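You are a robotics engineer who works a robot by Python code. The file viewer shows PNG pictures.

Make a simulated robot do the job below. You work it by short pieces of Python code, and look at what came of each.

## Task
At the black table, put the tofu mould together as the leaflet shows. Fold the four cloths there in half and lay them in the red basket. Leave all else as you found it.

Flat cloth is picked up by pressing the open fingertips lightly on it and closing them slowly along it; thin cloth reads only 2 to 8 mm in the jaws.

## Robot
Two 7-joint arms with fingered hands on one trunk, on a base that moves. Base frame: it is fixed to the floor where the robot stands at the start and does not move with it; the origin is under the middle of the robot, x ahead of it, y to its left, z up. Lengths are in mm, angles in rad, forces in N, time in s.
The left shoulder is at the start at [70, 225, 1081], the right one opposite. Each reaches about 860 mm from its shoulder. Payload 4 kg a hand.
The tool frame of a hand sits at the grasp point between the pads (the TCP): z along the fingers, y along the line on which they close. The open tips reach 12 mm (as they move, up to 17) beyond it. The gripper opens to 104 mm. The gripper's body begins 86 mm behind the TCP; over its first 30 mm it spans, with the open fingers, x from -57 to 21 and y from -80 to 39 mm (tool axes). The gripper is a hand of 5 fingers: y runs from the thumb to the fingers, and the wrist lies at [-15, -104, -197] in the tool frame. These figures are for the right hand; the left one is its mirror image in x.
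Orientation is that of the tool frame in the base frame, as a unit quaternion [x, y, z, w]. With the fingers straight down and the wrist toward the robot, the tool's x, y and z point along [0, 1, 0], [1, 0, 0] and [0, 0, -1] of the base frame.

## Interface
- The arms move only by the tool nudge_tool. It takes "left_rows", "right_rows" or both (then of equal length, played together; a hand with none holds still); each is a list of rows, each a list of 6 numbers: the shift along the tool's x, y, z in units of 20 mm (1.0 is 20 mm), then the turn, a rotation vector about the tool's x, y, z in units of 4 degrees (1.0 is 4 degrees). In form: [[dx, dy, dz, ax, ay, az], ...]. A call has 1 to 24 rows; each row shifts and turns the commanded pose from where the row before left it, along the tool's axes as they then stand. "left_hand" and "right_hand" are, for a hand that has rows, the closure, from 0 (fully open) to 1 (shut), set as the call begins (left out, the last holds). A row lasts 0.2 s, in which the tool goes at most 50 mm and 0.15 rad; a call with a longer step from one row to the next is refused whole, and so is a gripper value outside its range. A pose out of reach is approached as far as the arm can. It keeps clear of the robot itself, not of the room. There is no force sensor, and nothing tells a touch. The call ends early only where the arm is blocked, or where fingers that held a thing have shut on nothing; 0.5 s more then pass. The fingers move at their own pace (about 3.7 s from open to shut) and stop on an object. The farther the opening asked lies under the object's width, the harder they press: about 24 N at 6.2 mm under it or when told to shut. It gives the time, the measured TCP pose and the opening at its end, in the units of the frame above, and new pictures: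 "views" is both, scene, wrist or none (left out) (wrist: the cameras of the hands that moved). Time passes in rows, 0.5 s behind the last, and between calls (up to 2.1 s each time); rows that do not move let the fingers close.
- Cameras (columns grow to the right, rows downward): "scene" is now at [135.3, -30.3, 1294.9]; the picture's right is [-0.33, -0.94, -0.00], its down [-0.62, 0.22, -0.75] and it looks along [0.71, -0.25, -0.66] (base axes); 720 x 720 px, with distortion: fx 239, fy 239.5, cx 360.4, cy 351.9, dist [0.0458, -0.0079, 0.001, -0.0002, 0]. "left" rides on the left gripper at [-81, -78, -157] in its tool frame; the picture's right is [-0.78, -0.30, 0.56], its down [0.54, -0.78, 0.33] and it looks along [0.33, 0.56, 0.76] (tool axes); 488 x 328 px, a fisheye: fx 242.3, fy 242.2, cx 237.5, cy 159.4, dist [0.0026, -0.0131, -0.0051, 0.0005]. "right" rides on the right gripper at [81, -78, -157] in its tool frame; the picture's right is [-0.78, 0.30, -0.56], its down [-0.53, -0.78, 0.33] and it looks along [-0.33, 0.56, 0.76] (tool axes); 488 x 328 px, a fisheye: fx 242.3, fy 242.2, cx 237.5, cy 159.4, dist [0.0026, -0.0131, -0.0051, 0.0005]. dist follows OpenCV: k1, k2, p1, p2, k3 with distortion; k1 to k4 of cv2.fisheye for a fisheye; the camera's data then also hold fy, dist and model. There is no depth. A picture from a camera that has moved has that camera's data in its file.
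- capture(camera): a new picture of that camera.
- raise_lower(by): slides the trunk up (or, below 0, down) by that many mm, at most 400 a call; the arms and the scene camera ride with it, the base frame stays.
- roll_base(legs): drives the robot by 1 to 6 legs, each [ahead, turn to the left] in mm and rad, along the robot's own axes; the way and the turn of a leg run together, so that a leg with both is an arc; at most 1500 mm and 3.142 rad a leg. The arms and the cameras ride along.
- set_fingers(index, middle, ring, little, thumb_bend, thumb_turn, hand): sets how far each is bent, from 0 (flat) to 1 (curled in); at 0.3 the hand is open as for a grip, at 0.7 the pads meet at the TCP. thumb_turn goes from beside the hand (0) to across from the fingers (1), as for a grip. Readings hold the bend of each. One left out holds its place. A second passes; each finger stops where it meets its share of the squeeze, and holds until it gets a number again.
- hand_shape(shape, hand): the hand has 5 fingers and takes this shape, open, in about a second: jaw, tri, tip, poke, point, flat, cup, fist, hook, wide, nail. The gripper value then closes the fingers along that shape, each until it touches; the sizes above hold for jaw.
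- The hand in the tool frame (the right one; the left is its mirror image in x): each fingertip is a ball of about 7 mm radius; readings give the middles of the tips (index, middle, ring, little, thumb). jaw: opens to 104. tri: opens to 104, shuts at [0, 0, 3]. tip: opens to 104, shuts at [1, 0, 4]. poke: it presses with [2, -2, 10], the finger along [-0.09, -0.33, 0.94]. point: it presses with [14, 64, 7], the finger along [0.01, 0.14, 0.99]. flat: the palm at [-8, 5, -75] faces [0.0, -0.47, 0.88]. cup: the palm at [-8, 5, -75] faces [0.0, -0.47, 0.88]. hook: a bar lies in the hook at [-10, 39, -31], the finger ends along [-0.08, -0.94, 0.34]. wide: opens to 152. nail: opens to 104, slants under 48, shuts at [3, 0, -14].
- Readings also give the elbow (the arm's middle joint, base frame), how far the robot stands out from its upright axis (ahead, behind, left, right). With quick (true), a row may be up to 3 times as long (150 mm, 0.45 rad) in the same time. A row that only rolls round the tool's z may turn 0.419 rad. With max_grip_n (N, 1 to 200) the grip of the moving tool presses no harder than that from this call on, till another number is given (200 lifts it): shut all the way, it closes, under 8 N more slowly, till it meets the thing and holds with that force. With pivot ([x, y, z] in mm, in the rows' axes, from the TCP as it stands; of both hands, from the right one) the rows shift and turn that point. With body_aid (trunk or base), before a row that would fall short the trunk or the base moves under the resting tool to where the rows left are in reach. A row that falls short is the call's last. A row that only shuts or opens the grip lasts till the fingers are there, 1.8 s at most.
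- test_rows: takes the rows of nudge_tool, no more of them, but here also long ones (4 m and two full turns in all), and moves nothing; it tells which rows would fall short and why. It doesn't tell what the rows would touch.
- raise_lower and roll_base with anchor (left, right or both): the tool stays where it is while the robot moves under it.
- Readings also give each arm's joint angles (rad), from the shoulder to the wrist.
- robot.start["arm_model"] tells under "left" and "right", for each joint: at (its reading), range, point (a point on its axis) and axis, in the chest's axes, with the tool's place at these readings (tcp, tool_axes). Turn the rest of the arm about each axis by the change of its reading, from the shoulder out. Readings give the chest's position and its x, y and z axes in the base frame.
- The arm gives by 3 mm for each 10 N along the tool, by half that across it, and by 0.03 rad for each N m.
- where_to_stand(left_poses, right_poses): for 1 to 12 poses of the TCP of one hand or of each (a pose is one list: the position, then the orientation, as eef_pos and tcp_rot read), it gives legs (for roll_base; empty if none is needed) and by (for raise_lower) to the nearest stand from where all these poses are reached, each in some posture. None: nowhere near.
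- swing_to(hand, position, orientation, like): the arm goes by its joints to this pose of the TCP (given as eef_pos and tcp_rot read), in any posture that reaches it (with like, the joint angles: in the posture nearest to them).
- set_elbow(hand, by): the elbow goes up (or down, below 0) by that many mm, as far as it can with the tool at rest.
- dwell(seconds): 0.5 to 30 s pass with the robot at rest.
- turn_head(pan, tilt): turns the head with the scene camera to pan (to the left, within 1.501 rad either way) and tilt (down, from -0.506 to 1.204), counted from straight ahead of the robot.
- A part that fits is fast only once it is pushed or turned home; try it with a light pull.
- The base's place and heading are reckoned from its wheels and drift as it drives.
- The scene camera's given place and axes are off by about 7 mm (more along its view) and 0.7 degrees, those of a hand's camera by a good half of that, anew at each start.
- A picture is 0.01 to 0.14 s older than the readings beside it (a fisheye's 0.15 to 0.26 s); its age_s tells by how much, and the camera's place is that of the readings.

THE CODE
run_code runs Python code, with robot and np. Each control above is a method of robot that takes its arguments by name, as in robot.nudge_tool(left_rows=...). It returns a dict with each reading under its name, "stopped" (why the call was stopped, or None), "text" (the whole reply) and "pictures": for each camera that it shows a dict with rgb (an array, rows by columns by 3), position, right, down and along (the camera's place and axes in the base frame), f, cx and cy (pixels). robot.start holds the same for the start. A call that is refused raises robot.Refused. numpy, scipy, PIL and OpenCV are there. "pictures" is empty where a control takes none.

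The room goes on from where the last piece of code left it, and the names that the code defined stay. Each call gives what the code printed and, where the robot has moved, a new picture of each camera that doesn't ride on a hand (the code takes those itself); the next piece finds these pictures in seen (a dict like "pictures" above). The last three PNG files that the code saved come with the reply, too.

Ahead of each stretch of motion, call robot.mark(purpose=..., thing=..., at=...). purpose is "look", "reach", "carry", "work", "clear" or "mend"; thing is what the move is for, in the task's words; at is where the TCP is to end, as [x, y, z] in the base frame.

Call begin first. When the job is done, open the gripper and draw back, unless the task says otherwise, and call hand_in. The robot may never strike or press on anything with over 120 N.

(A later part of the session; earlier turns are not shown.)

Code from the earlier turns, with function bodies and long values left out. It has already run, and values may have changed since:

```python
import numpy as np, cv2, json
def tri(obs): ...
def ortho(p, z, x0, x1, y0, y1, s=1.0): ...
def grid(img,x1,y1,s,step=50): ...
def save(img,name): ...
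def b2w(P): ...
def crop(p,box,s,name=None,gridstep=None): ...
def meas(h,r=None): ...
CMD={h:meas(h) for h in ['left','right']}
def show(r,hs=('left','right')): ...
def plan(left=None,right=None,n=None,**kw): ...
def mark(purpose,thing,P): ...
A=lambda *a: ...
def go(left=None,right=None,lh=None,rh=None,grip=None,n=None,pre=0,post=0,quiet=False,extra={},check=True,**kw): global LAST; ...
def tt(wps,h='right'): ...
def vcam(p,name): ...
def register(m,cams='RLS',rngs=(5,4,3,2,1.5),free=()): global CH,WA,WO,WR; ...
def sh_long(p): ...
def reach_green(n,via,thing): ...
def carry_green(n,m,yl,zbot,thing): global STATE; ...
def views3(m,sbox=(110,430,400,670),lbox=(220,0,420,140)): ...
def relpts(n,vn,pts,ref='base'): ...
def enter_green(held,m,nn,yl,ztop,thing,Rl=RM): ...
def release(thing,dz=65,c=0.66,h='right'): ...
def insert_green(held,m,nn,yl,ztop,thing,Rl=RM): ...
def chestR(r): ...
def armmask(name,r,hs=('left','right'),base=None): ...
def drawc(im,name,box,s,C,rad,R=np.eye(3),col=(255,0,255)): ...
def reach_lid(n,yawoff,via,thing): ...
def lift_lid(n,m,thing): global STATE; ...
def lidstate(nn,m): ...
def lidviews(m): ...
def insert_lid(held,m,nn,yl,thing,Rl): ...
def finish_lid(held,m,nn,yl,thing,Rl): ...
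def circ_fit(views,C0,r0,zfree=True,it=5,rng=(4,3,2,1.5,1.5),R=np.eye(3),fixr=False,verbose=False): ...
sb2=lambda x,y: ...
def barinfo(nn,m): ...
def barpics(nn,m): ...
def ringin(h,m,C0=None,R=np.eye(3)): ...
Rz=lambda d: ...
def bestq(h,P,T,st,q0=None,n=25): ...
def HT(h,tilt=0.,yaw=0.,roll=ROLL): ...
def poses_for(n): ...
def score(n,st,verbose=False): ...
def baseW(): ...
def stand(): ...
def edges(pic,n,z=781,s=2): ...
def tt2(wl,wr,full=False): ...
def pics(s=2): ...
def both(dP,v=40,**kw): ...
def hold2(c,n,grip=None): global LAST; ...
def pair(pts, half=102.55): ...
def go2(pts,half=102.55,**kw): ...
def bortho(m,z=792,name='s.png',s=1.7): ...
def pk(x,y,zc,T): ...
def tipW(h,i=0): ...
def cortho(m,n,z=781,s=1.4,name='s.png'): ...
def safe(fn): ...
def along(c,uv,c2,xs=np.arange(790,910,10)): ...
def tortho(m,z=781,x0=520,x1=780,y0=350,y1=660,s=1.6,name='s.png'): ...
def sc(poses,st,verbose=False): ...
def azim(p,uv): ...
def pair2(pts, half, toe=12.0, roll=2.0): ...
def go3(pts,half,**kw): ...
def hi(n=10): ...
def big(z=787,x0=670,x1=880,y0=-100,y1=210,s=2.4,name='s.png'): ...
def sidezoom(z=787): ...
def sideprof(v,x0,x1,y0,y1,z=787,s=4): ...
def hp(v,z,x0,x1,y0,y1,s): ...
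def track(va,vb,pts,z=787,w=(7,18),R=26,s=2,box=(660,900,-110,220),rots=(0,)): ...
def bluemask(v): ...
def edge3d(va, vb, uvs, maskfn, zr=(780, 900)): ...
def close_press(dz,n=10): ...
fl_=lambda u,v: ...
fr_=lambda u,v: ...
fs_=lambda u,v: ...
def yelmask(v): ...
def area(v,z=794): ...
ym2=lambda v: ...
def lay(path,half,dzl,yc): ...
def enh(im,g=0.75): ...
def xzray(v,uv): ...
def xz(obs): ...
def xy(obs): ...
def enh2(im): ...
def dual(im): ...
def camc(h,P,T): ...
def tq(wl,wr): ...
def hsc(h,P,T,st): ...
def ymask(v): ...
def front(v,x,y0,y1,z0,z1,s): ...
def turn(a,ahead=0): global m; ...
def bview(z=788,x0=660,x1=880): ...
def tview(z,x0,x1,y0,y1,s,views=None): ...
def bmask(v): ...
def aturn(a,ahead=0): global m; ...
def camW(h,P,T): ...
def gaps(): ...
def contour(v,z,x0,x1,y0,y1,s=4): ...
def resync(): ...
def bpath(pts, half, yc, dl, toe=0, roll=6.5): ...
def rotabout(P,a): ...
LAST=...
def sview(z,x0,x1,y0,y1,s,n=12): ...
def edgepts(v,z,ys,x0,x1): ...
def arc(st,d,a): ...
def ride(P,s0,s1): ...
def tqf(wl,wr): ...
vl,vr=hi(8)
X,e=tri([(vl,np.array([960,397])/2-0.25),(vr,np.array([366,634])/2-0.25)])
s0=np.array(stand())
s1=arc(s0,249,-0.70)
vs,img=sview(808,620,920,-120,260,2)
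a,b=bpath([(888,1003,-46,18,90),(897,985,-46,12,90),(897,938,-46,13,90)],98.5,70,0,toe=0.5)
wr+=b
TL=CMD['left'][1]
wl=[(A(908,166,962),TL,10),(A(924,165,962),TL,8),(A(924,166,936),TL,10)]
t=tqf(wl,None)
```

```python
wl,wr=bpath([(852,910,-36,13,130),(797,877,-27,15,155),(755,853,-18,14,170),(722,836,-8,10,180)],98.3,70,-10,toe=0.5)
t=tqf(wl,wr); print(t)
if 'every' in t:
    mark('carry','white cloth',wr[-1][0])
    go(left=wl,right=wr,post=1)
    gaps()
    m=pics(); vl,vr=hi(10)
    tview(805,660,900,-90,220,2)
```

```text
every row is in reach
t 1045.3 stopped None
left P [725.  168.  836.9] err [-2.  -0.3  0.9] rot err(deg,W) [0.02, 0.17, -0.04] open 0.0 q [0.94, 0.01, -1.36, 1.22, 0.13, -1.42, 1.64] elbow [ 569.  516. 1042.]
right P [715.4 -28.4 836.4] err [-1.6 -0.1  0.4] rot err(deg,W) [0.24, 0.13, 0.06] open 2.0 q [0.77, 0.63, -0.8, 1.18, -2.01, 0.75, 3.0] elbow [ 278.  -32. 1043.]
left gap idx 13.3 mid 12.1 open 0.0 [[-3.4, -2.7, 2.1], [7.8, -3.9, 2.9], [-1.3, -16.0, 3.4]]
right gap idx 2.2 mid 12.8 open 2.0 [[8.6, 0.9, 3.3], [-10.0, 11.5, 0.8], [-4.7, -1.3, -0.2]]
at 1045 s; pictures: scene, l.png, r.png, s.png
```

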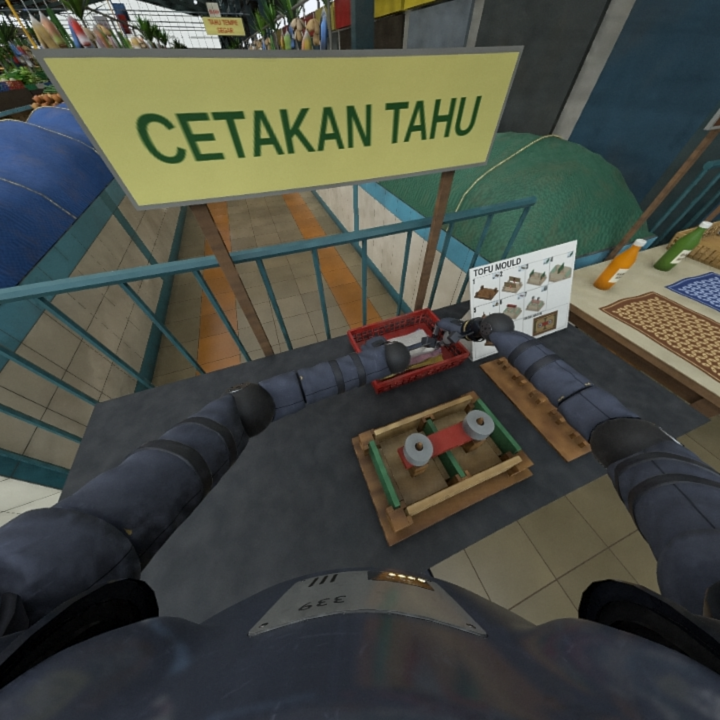

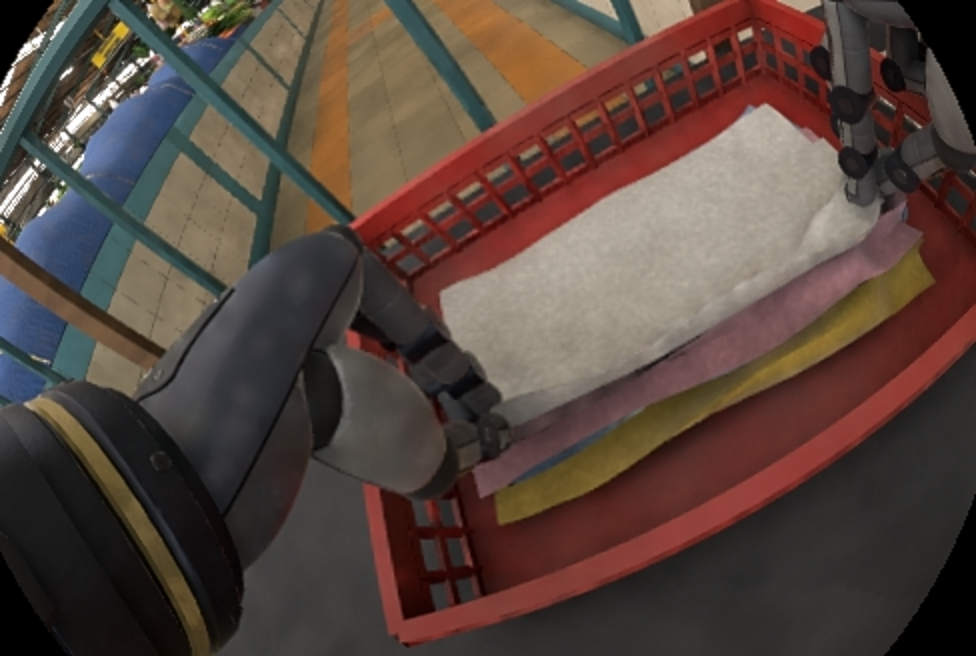

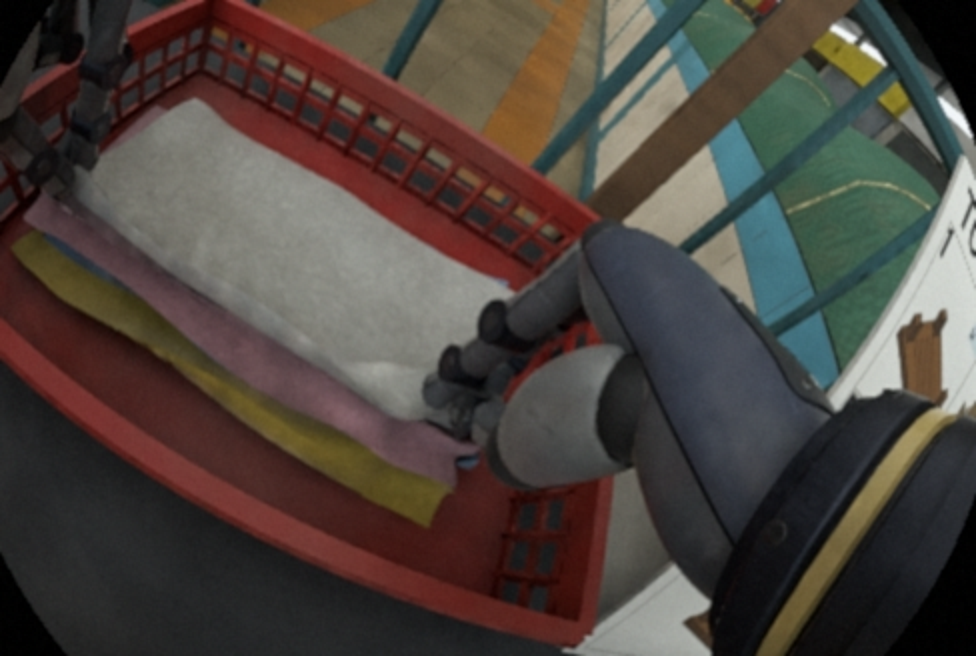

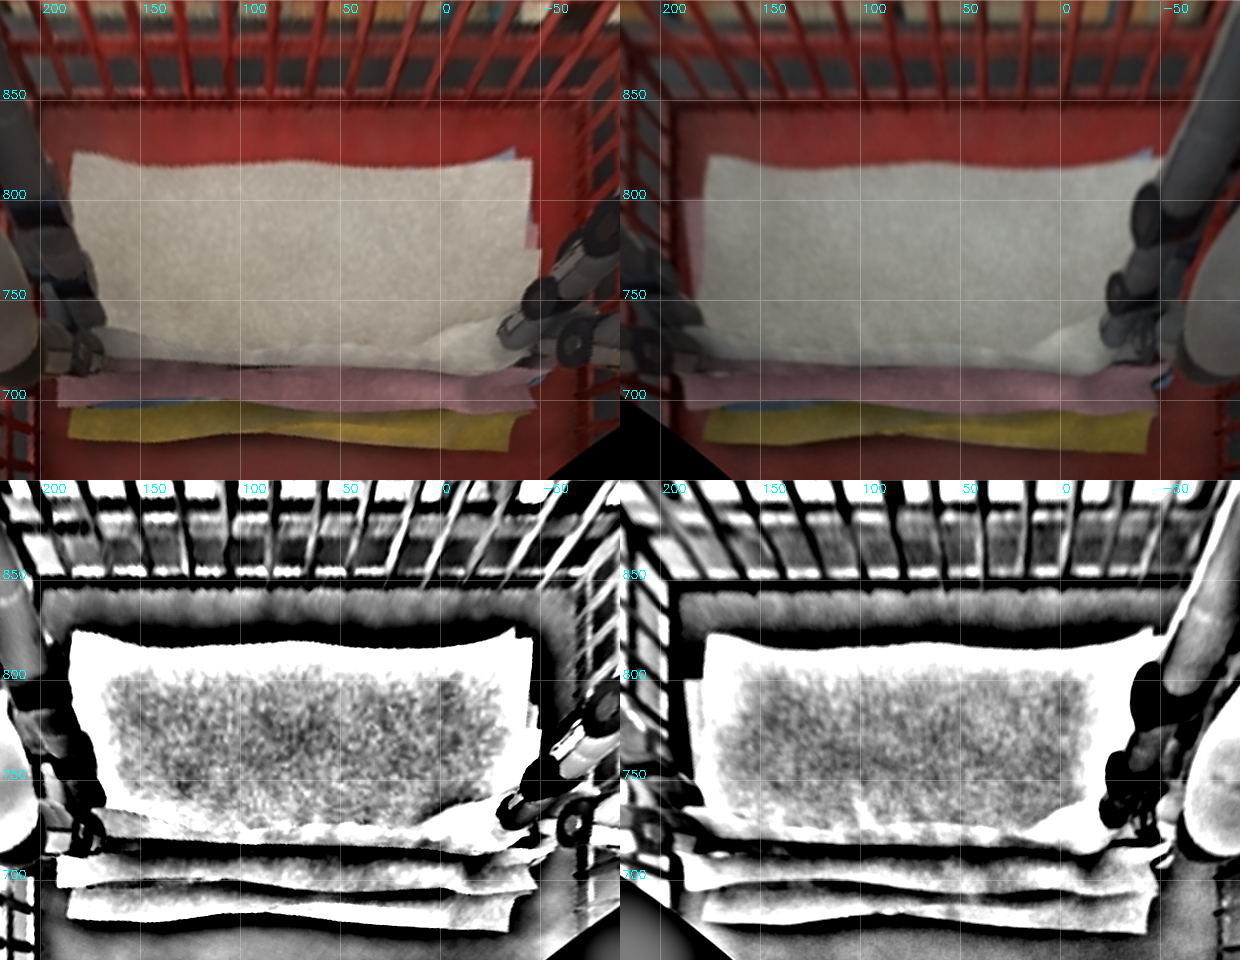

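```python
vl,vr=hi(30)
def hp(v,z,x0,x1,y0,y1,s,sig=2.5,g=14):
    o=ortho(v,z,x0,x1,y0,y1,s).astype(np.float32).mean(2)
    a=cv2.GaussianBlur(o,(0,0),sigmaX=sig*4,sigmaY=sig)
    d=np.gradient(a,axis=0)*g*s
    return grid(np.repeat(np.clip(128+d*2,0,255).astype(np.uint8)[...,None],3,2),x1,y1,s)
save(np.vstack([np.hstack([grid(ortho(v,810,690,850,-70,210,3),850,210,3) for v in (vl,vr)]),np.hstack([hp(v,810,690,850,-70,210,3) for v in (vl,vr)])]),'s.png')
a=np.asarray(crop(vl,(350,30,470,150),7)); b=np.asarray(crop(vr,(0,20,120,140),7))
save(np.hstack([a,b]),'t.png')
```

```text
at 1045 s; pictures: s.png, t.png
```

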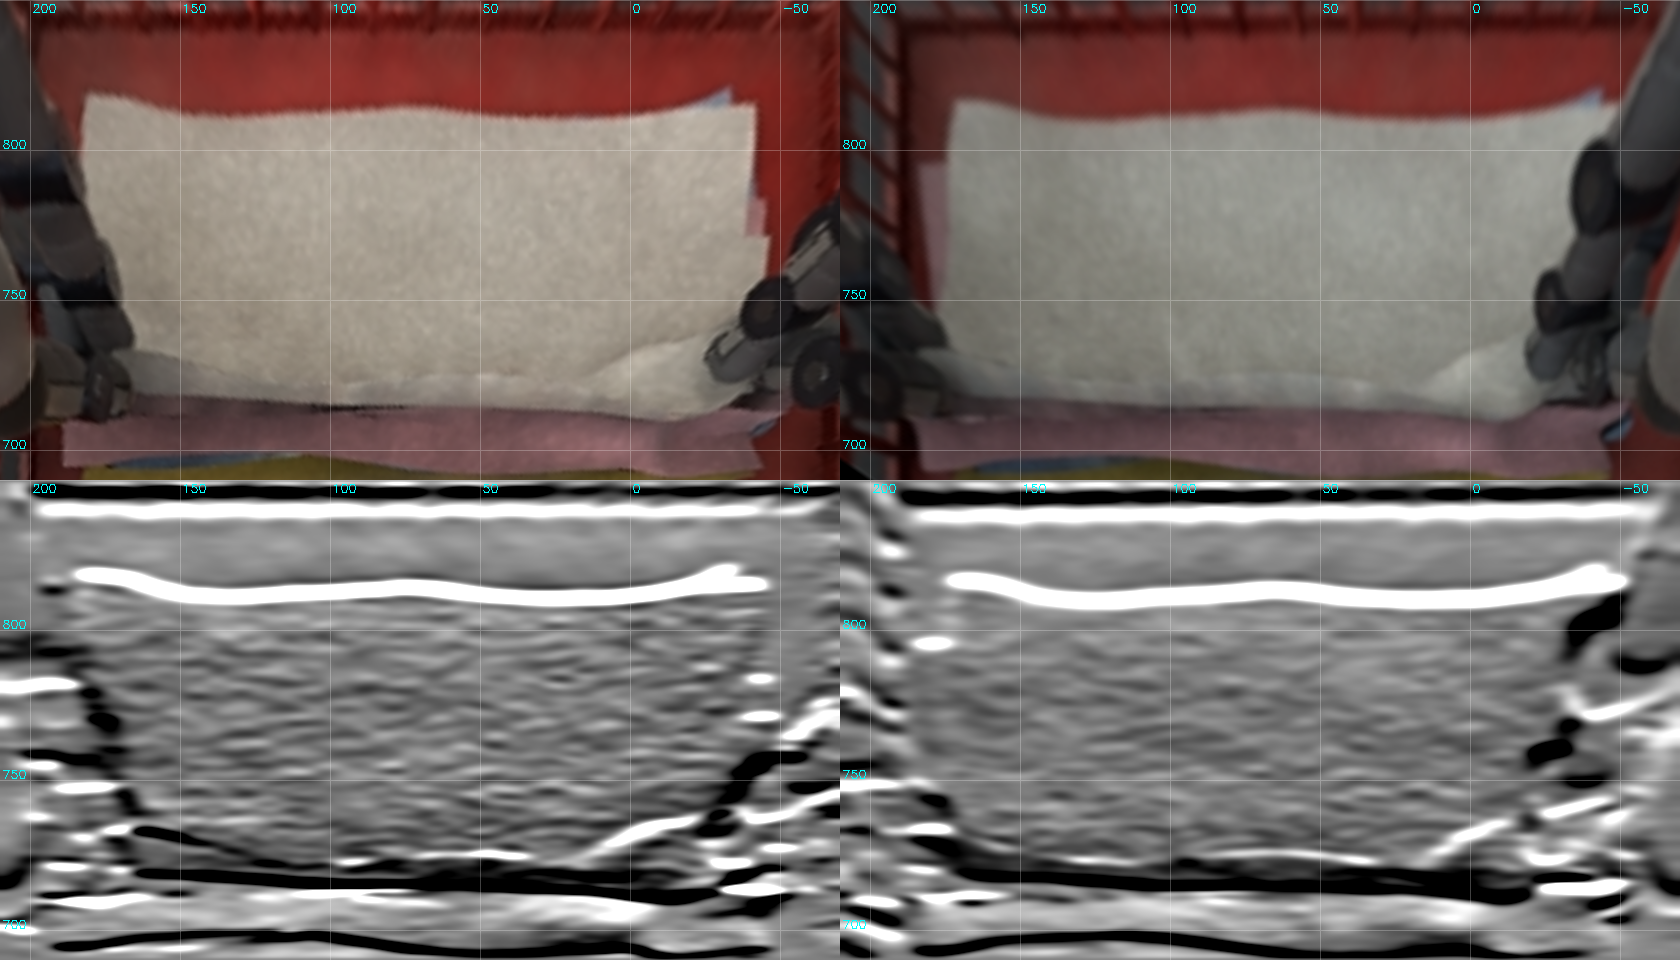

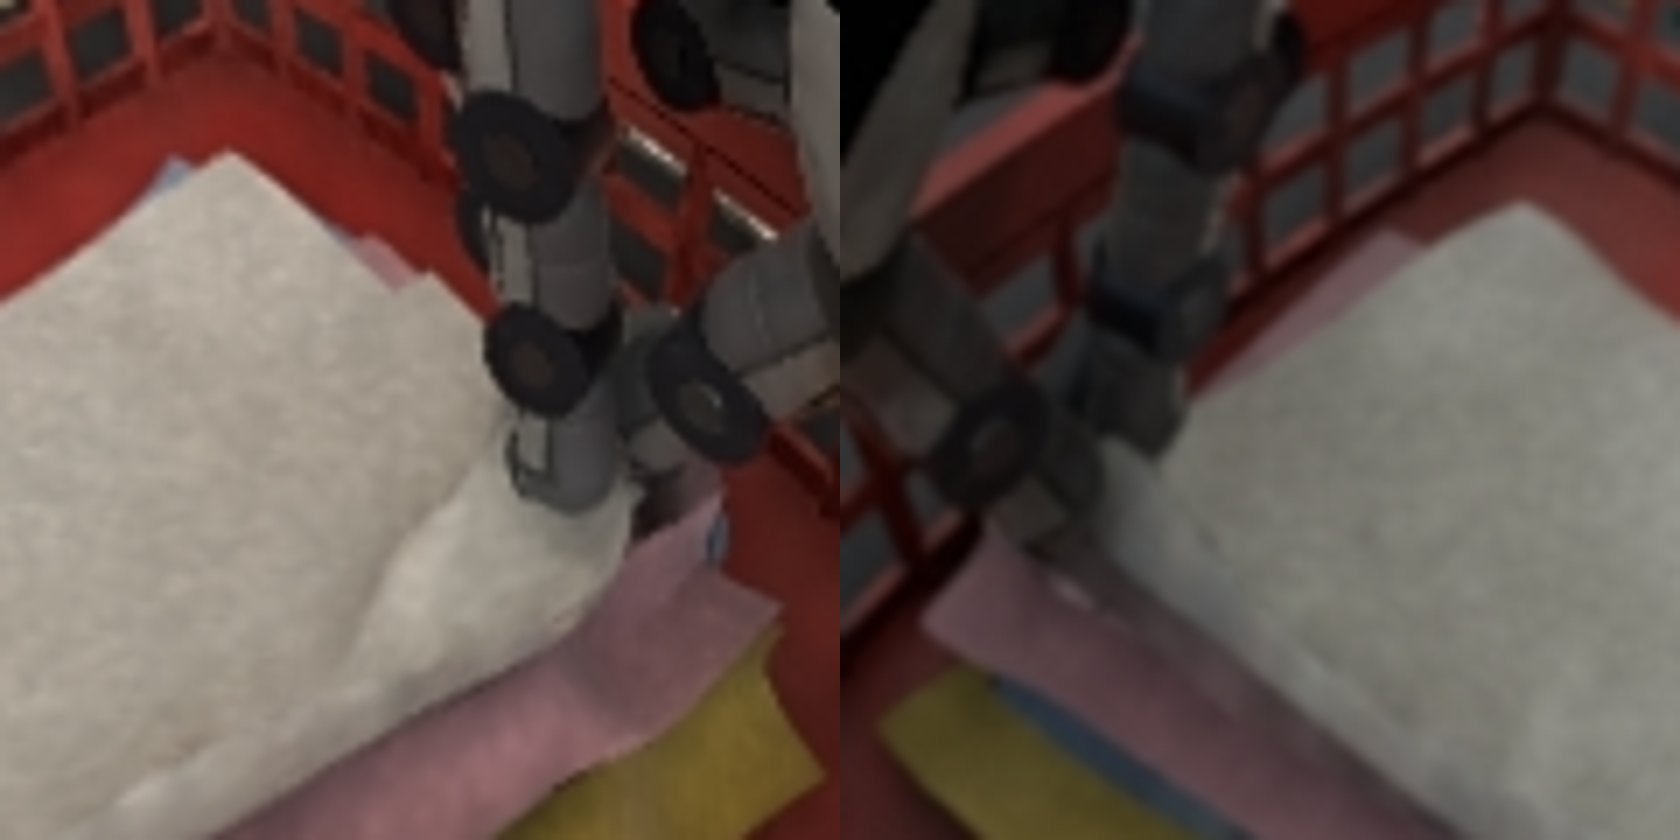

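```python
def P2(pts,half=98.3,toe=0.5,roll=6.5): return pair2(pts,half,toe=toe,roll=roll)
out=[(752,70,868,-18,0,14),(800,70,925,-33,0,18),(835,75,985,-44,0,20)]
for mid in ([(840,140,1012,-46,-8,26),(790,270,1015,-46,-20,30),(720,400,1010,-44,-14,30)],
            [(830,160,1012,-46,0,26),(770,320,1015,-46,-4,30)],
            [(870,110,1005,-46,0,26),(840,220,1015,-48,-16,30),(750,370,1010,-46,-16,30)]):
    lay_=[(660,490,975,-40,0,24),(650,495,940,-34,0,14),(670,495,905,-27,0,12),(705,495,872,-19,0,13),(750,495,838,-11,0,14),(785,495,812,-5,0,12),(805,495,799,-1.3,0,8)]
    wl,wr=P2(out+mid+lay_)
    print(tqf(wl,wr)[:330]); print()
```

```text
left hand would fall short: row 10, 11 (row 10: joint 4 at its end (1 is at the shoulder); short by 51.0 mm and 0.105 rad; another posture of the arm reaches the last pose; with body_aid the robot looks for a place from which the rows are in reach)

left hand would fall short: row 10, 11 (row 10: joint 4 at its end (1 is at the shoulder); short by 56.0 mm and 0.035 rad; another posture of the arm reaches the last pose; with body_aid the robot looks for a place from which the rows are in reach)

left hand would fall short: row 10, 11 (row 10: joint 4 at its end (1 is at the shoulder); short by 41.0 mm and 0.07 rad; another posture of the arm reaches the last pose; with body_aid the robot looks for a place from which the rows are in reach)
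at 1045 s; pictures: scene
```

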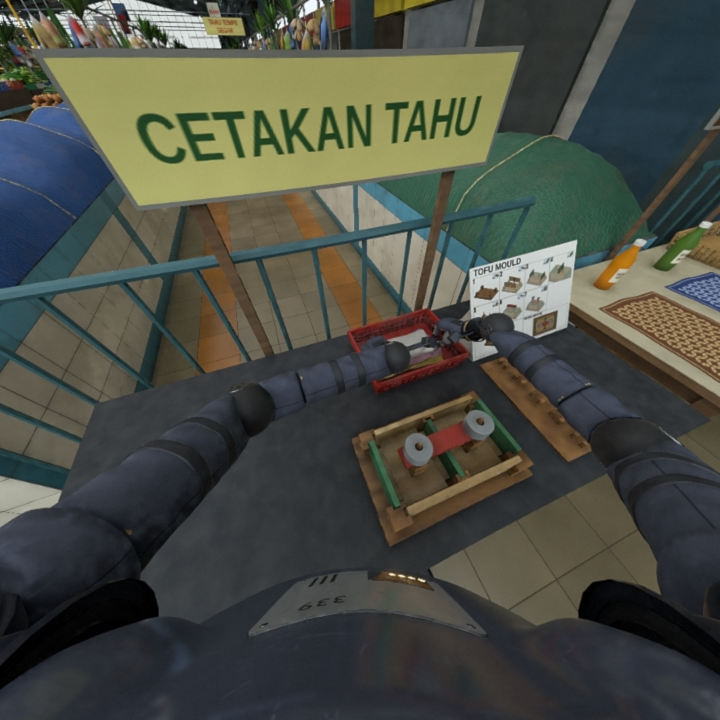

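```python
for yc,x0 in ((470,700),(440,680),(440,700)):
    mid=[(835,150,1012,-45,-6,26),(790,280,1012,-42,-12,30),(x0+30,yc-50,1000,-36,-5,28)]
    lay_=[(x0,yc,965,-30,0,20),(x0-3,yc,935,-27,0,13),(x0+18,yc,905,-23,0,12),(x0+52,yc,872,-17,0,13),(x0+97,yc,838,-10,0,14),(x0+130,yc,812,-5,0,12),(x0+150,yc,799,-1.3,0,8)]
    wl,wr=P2(out+mid+lay_)
    print(yc,x0,tqf(wl,wr)[:330])
    print(sc([(x0,yc,965,-30,98,6.5),(x0,yc,935,-27,98,6.5),(x0+150,yc,799,-1.3,98,6.5),(x0+170,yc,792,-4,100,6.5)],stand()))
```

```text
470 700 right hand would fall short: row 9, 10, 11, 12, 13, 14, 15, 16, 17, 18, 19, 20, 21, 22, 23, 24 (row 9: the arm would meet the robot's body; short by 30.0 mm and 0.035 rad; the last pose is in reach with the trunk moved by -50.0 mm; with body_aid the robot looks for a place from which the rows are in reach)
[-0.0, 0.08, -0.09, -0.33]
440 680 left hand would fall short: row 14 (row 14: joint 4 at its end (1 is at the shoulder); short by 12.0 mm and 0.017 rad; another posture of the arm reaches the last pose; with body_aid the robot looks for a place from which the rows are in reach)
[-0.06, 0.05, 0.24, 0.13]
440 700 right hand would fall short: row 10, 11, 12, 13, 14, 15, 16, 17, 18, 19, 20, 21, 22, 23, 24 (row 10: the arm would meet the robot's body; short by 59.0 mm and 0.052 rad; the last pose is in reach with the trunk moved by -150.0 mm; with body_aid the robot looks for a place from which the rows are in reach)
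[0.04, 0.1, 0.06, -0.2]
at 1045 s; pictures: scene
```

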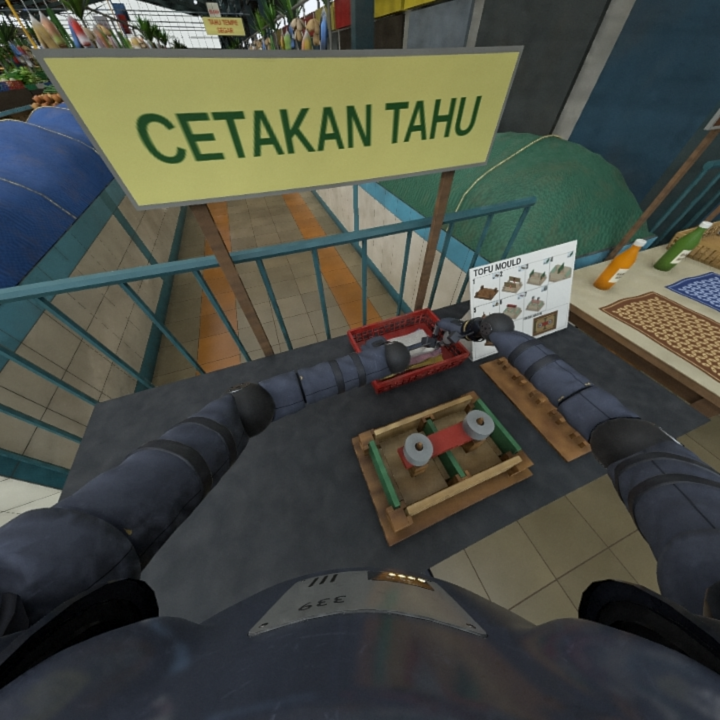

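```python
wl,wr=P2([(750,70,868,-18,0,13),(795,70,925,-33,0,17),(830,78,990,-45,0,20),(838,105,1010,-46,-3,18)])
t=tqf(wl,wr); print(t)
if 'every' in t:
    mark('mend','white cloth',wr[-1][0])
    go(left=wl,right=wr)
    gaps()
    m=pics()
    vs,img=sview(805,640,900,-100,230,3,n=16); save(img,'t.png')
def tx(wl,wr):
    hs,ps,rows,N=plan(left=wl,right=wr)
    if N>24: return 'N=%d '%N+tqf(wl,wr)
    return 'exact N=%d '%N+robot.test_rows(**{h+'_rows':rows[h] for h in hs})['text'].split('\n')[0]
cands={'a':[(790,270,1015,-46,-18,30),(725,400,1005,-42,-12,30),(690,440,970,-32,-8,22)],
'b':[(780,300,1015,-46,-6,30),(715,415,1000,-40,-6,30),(690,440,970,-32,-8,22)],
'c':[(840,220,1015,-48,-16,30),(750,370,1010,-46,-16,30),(690,440,970,-32,-8,22)],
'd':[(800,280,1015,-46,-25,30),(730,400,1005,-42,-18,30),(690,440,970,-30,-10,22)]}
for k,c in cands.items(): print(k,tx(*P2(c))[:220])
```

```text
every row is in reach
t 1049.2 stopped None
left P [ 841.9  203.6 1010.6] err [-1.3  0.4  0.6] rot err(deg,W) [-0.22, -0.01, 0.17] open 0.0 q [1.16, 0.2, -1.5, 1.42, -0.29, -1.44, 1.71] elbow [ 621.  562. 1101.]
right P [ 832.3    7.6 1010. ] err [-0.6  0.7 -0. ] rot err(deg,W) [-0.17, 0.33, 0.14] open 2.0 q [0.73, 0.41, -0.48, 1.27, -2.15, 0.38, 2.86] elbow [ 315.   17. 1015.]
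left gap idx 13.3 mid 13.5 open 0.0 [[-3.4, -2.7, 2.1], [8.3, -2.5, 2.1], [-1.3, -16.0, 3.4]]
right gap idx 2.2 mid 14.2 open 2.0 [[8.6, 0.9, 3.3], [-10.2, 12.9, 0.8], [-4.7, -1.3, -0.2]]
a exact N=15 right hand would fall short: row 5, 6, 7, 9, 11, 15 (row 5: the arm would meet the robot's body; short by 30.0 mm and 0.052 rad; the last pose is in reach with the trunk moved by 50.0 mm; with body_aid the rob
b exact N=15 right hand would fall short: row 7, 8, 9, 10, 11, 12, 13, 14, 15 (row 7: the arm would meet the robot's body; short by 21.0 mm and 0.017 rad; the last pose is in reach with the trunk moved by 50.0 mm; with bod
c exact N=16 right hand would fall short: row 4, 5, 6, 7, 8, 9, 10, 11, 12, 13, 14, 15, 16 (row 4: the arm would meet the robot's body; short by 9.0 mm and 0.017 rad; the last pose is in reach with the trunk moved by 50.0 
d exact N=16 right hand would fall short: row 4, 5, 6, 7, 8, 12 (row 4: the arm would meet the robot's body; short by 11.0 mm and 0.035 rad; the last pose is in reach with the trunk moved by 50.0 mm; with body_aid the robo
at 1050 s; pictures: scene, l.png, r.png, t.png
```

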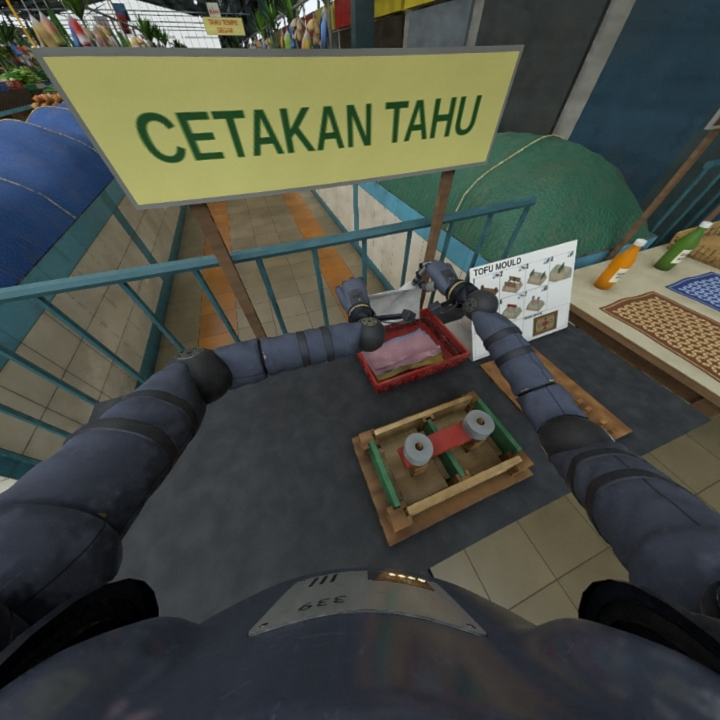

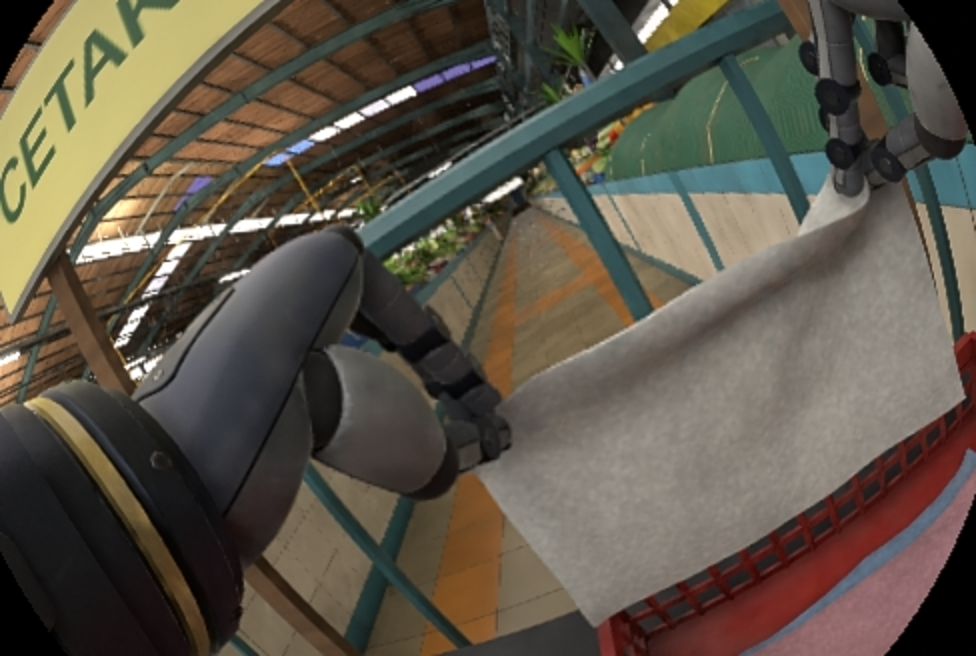

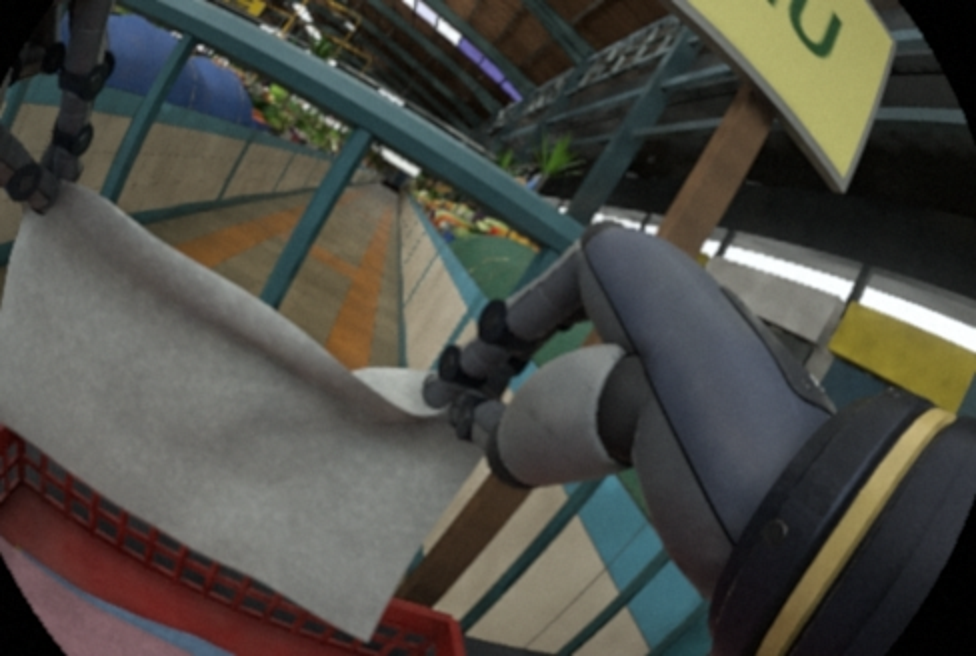

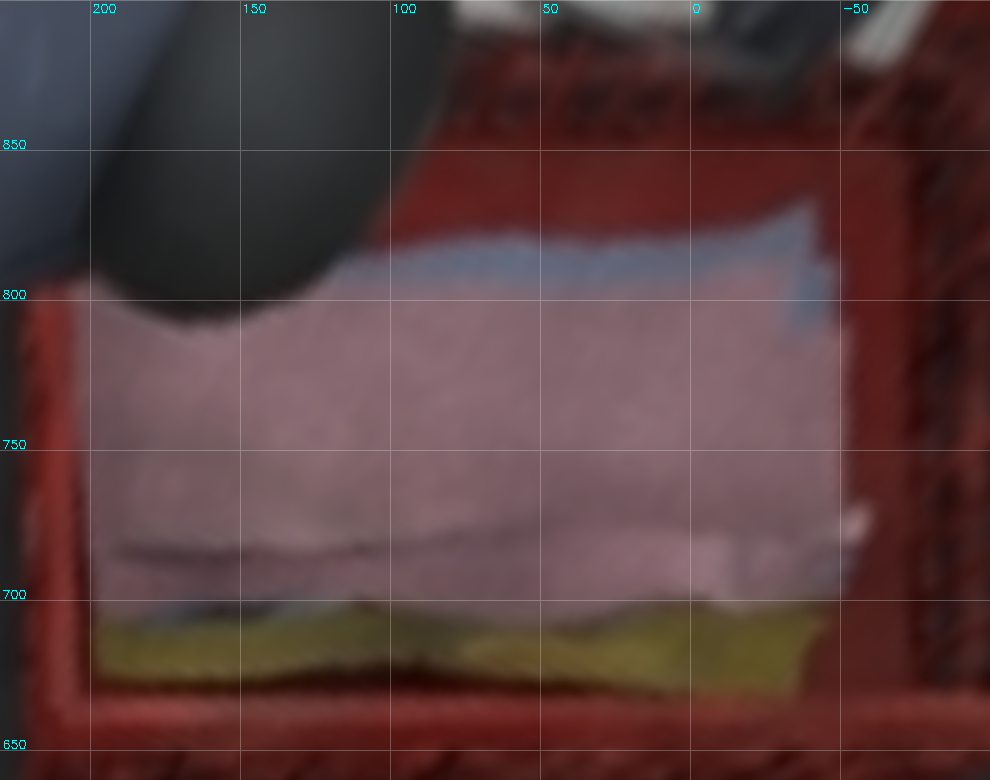

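```python
tail=[(730,400,1005,-42,-14,32),(695,440,975,-32,-8,25)]
import itertools
res=[]
for x1,y1,t1,yw1 in itertools.product((870,895),(100,170),(-38,-46,-56),(0,-12,12)):
    c=[(x1,y1,1005,t1,yw1,30),(850,270,1010,-46,-16,32)]+tail
    t=tx(*P2(c)); 
    if 'every' in t: print((x1,y1,t1,yw1),t[:60])
    else: res.append(t[:110])
print(len(res)); print('\n'.join(res[:6]))
```

```text
(895, 100, -56, 0) exact N=17 every row is in reach
(895, 170, -56, 0) exact N=16 every row is in reach
34
exact N=16 right hand would fall short: row 6, 7, 8, 10, 12 (row 6: the arm would meet the robot's body; short
exact N=17 right hand would fall short: row 5, 6, 7, 8, 9, 11, 13 (row 5: joint 5, 7 at its end (1 is at the s
exact N=17 right hand would fall short: row 8, 9, 11, 13 (row 8: the arm would meet the robot's body; short by
exact N=16 right hand would fall short: row 6, 7, 8, 10, 12 (row 6: the arm would meet the robot's body; short
exact N=17 right hand would fall short: row 5, 6, 7, 8, 9, 10, 11, 12, 13, 14, 15, 16, 17 (row 5: the arm woul
exact N=17 right hand would fall short: row 8, 9, 11, 13 (row 8: the arm would meet the robot's body; short by
at 1050 s; pictures: scene
```

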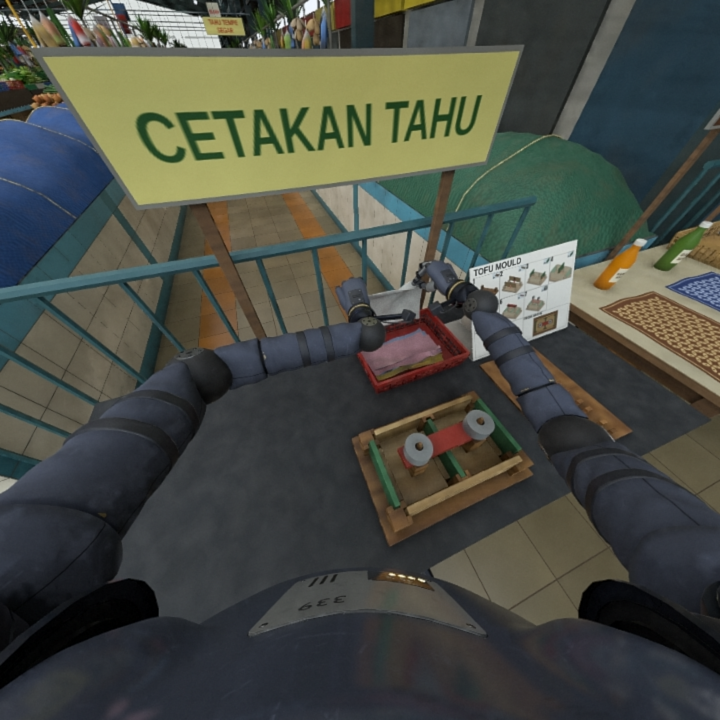

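```python
ok={}
for x1,y1,t1,t2 in itertools.product((850,875,895),(130,),(-56,-62,-68),(-46,-56)):
    c=[(x1,y1,1008,t1,-2,30),(min(x1-25,850),270,1010,t2,-14,32)]+tail
    t=tx(*P2(c)); print((x1,y1,t1,t2),t[:95])
```

```text
(850, 130, -56, -46) exact N=15 right hand would fall short: row 6, 7, 8, 9, 10, 11, 12, 13 (row 6: the arm would me
(850, 130, -56, -56) exact N=15 right hand would fall short: row 6, 7, 8, 9, 10, 11, 12, 13 (row 6: the arm would me
(850, 130, -62, -46) exact N=16 every row is in reach
(850, 130, -62, -56) exact N=16 every row is in reach
(850, 130, -68, -46) exact N=16 every row is in reach
(850, 130, -68, -56) exact N=16 every row is in reach
(875, 130, -56, -46) exact N=16 right hand would fall short: row 6, 7, 8, 9, 10, 11, 12, 13, 14, 15 (row 6: the arm 
(875, 130, -56, -56) exact N=16 right hand would fall short: row 7, 8, 9, 10, 11, 12, 13, 14 (row 7: the arm would m
(875, 130, -62, -46) exact N=16 every row is in reach
(875, 130, -62, -56) exact N=16 every row is in reach
(875, 130, -68, -46) exact N=17 every row is in reach
(875, 130, -68, -56) exact N=17 every row is in reach
(895, 130, -56, -46) exact N=16 every row is in reach
(895, 130, -56, -56) exact N=16 every row is in reach
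(895, 130, -62, -46) exact N=16 every row is in reach
(895, 130, -62, -56) exact N=16 every row is in reach
(895, 130, -68, -46) exact N=17 every row is in reach
(895, 130, -68, -56) exact N=17 every row is in reach
at 1050 s; pictures: scene
```

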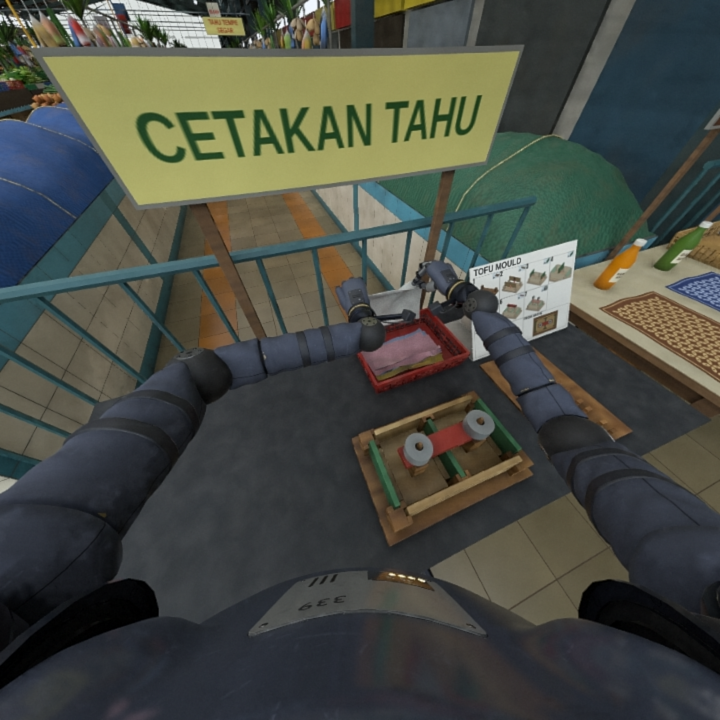

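```python
c=[(875,130,1032,-65,-2,28),(845,270,1032,-54,-14,30),(735,395,1012,-42,-14,32),(695,440,975,-30,-8,25)]
wl,wr=P2(c); t=tx(wl,wr); print(t[:200])
if 'every' in t:
    mark('mend','white cloth',wr[-1][0])
    go(left=wl,right=wr)
    gaps()
    m=pics()
    for x0,yw in ((690,-6),(680,-6),(690,0)):
        d=lambda s:(x0+s*np.cos(np.radians(yw)),440+s*np.sin(np.radians(yw)))
        lay_=[d(s)+(z,tl,yw,v) for s,z,tl,v in ((-5,942,-27,13),(12,912,-23,12),(48,875,-17,13),(95,838,-10,14),(128,812,-5,12),(150,799,-1.3,8))]
        print(x0,yw,tx(*P2(lay_))[:200])
```

```text
exact N=17 every row is in reach
t 1054.7 stopped None
left P [707.7 537.9 974.6] err [-1.   0.6 -0.4] rot err(deg,W) [-0.04, -0.15, -0.16] open 0.0 q [1.12, 1.36, -1.75, 2.47, -0.23, -1.25, 1.87] elbow [ 516.  897. 1190.]
right P [680.5 342.9 975.2] err [-0.8  0.3  0.2] rot err(deg,W) [0.08, -0.07, 0.25] open 2.0 q [0.77, 0.26, -1.27, 2.01, -0.18, -1.35, 1.21] elbow [ 349.   67. 1004.]
left gap idx 13.3 mid 13.5 open 0.0 [[-3.4, -2.7, 2.1], [8.3, -2.5, 2.1], [-1.3, -16.0, 3.4]]
right gap idx 0.6 mid 11.5 open 2.0 [[9.3, 0.7, 3.3], [-9.6, 11.6, 2.0], [-4.5, 0.1, -0.4]]
690 -6 exact N=22 every row is in reach
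680 -6 exact N=22 every row is in reach
690 0 exact N=22 every row is in reach
at 1055 s; pictures: scene, l.png, r.png
```

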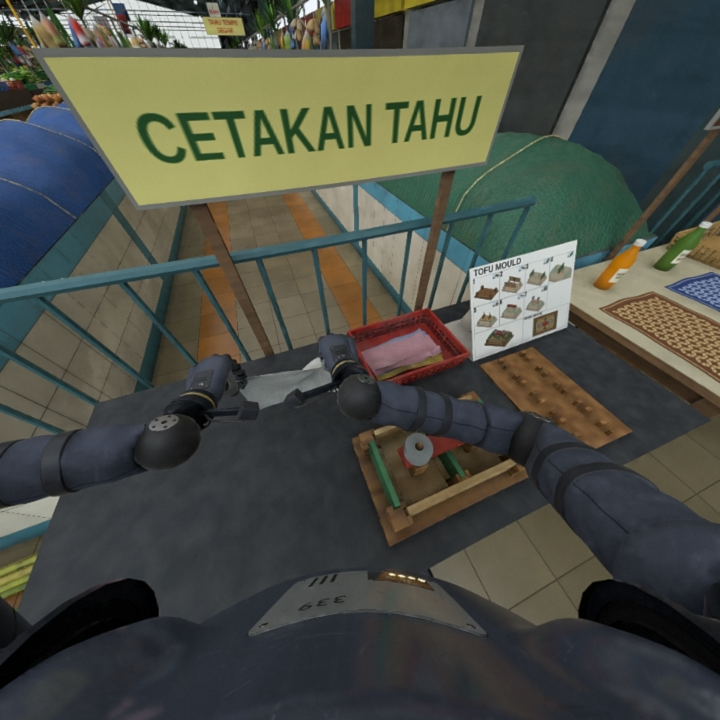

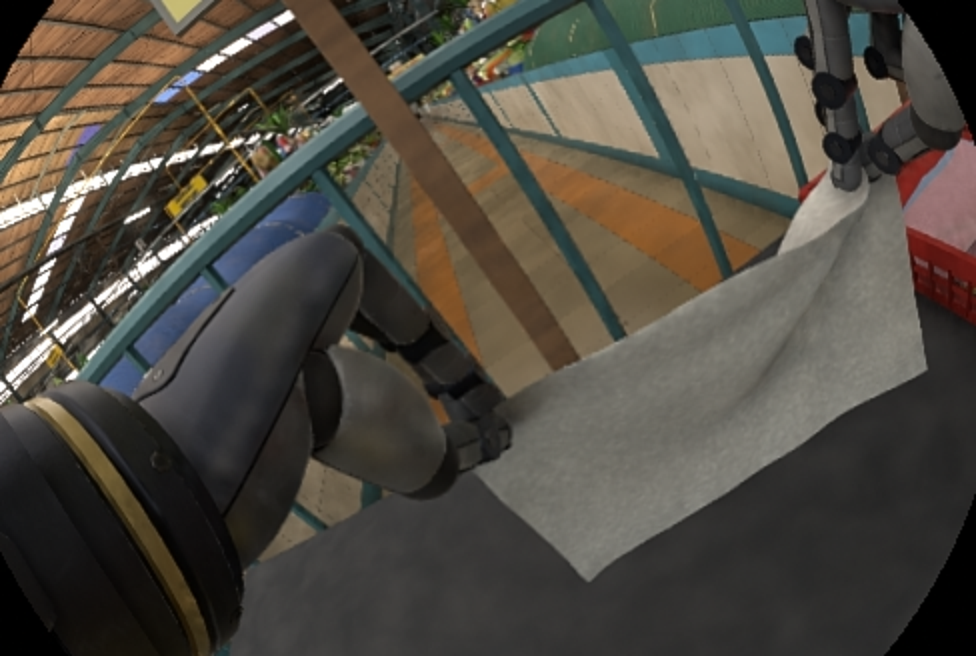

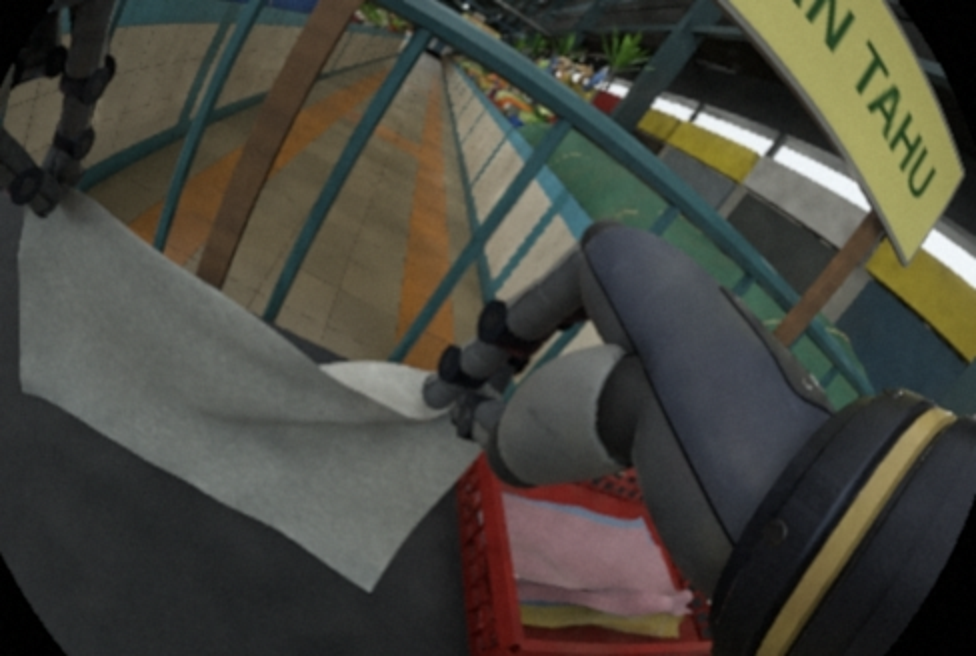

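```python
mark('mend','white cloth',CMD['right'][0])
r=robot.set_elbow(hand='right',by=110); LAST=dict(r); show(r,['right']); print(r['stopped'],r['text'].split('\n')[-1])
gaps()
yw=-6; x0=690
d=lambda s:(x0+s*np.cos(np.radians(yw)),440+s*np.sin(np.radians(yw)))
lay_=[d(s)+(z,tl,yw,v) for s,z,tl,v in ((-5,942,-27,13),(12,912,-23,12),(48,875,-17,13),(95,838,-10,14),(128,812,-5,12),(150,799,-1.3,8))]
print(tx(*P2(lay_))[:200])
```

```text
t 1056.0 stopped None
right P [680.6 343.2 975.5] err [-0.8  0.6  0.5] rot err(deg,W) [0.21, -0.01, 0.12] open 2.0 q [1.18, 0.3, -1.66, 2.01, -0.03, -1.39, 1.63] elbow [ 406.   31. 1106.]
None head pan, tilt: [0.002, 0.85]
left gap idx 13.3 mid 13.5 open 0.0 [[-3.4, -2.7, 2.1], [8.3, -2.5, 2.1], [-1.3, -16.0, 3.4]]
right gap idx 0.6 mid 11.5 open 2.0 [[9.3, 0.7, 3.3], [-9.6, 11.6, 2.0], [-4.5, 0.1, -0.4]]
exact N=22 every row is in reach
at 1056 s; pictures: scene
```

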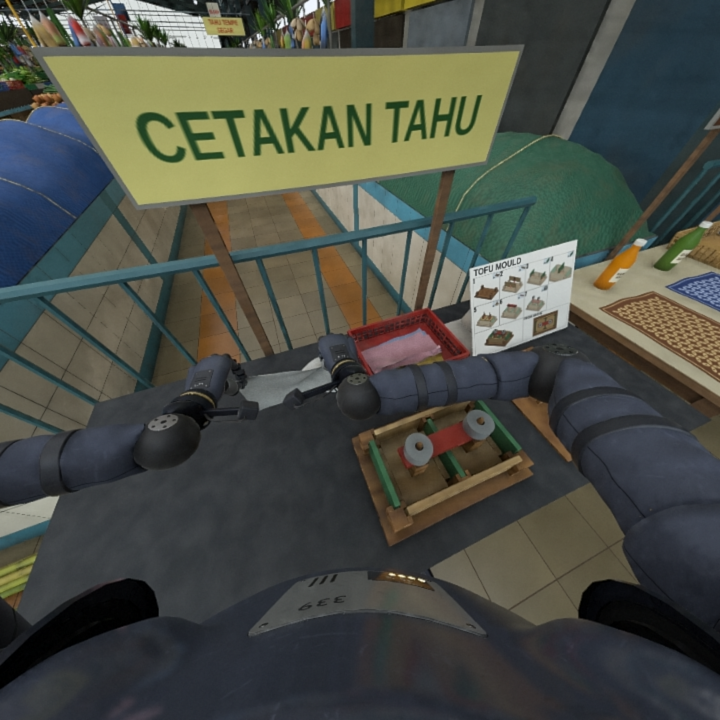

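```python
yw=-6; x0=680
d=lambda s:(x0+s*np.cos(np.radians(yw)),440+s*np.sin(np.radians(yw)))
lay_=[d(s)+(z,tl,yw,v) for s,z,tl,v in ((-3,942,-26,13),(14,912,-22,12),(50,875,-16,13),(97,838,-9,14),(130,813,-4,12),(152,801,-1.3,8))]
wl,wr=P2(lay_); t=tx(wl,wr); print(t[:200])
if 'every' in t:
    mark('mend','white cloth',wr[-1][0])
    go(left=wl,right=wr,post=1)
    gaps()
    m=pics(); vl,vr=hi(12)
    tview(785,650,890,270,580,2)
    vs,img=sview(784,640,890,270,580,3,n=16); save(img,'t.png')
```

```text
exact N=22 every row is in reach
t 1061.4 stopped None
left P [840.6 521.2 800.5] err [-0.8 -0.7 -0.5] rot err(deg,W) [-0.37, -0.3, 0.09] open 0.0 q [1.18, 0.95, -1.78, 1.58, 0.52, -0.72, 1.54] elbow [ 596.  799. 1150.]
right P [819.1 326.4 801.3] err [-1.8  0.   0.3] rot err(deg,W) [-0.02, 0.06, 0.08] open 1.7 q [1.12, -0.1, -1.61, 0.8, 0.74, -0.73, 1.0] elbow [ 451.  152. 1091.]
left gap idx 13.3 mid 13.0 open 0.0 [[-3.4, -2.7, 2.1], [8.0, -3.0, 3.4], [-1.3, -16.0, 3.4]]
right gap idx 0.6 mid 11.8 open 1.7 [[9.3, 0.7, 3.3], [-9.1, 11.9, 2.3], [-4.5, 0.1, -0.4]]
at 1061 s; pictures: scene, r.png, s.png, t.png
```

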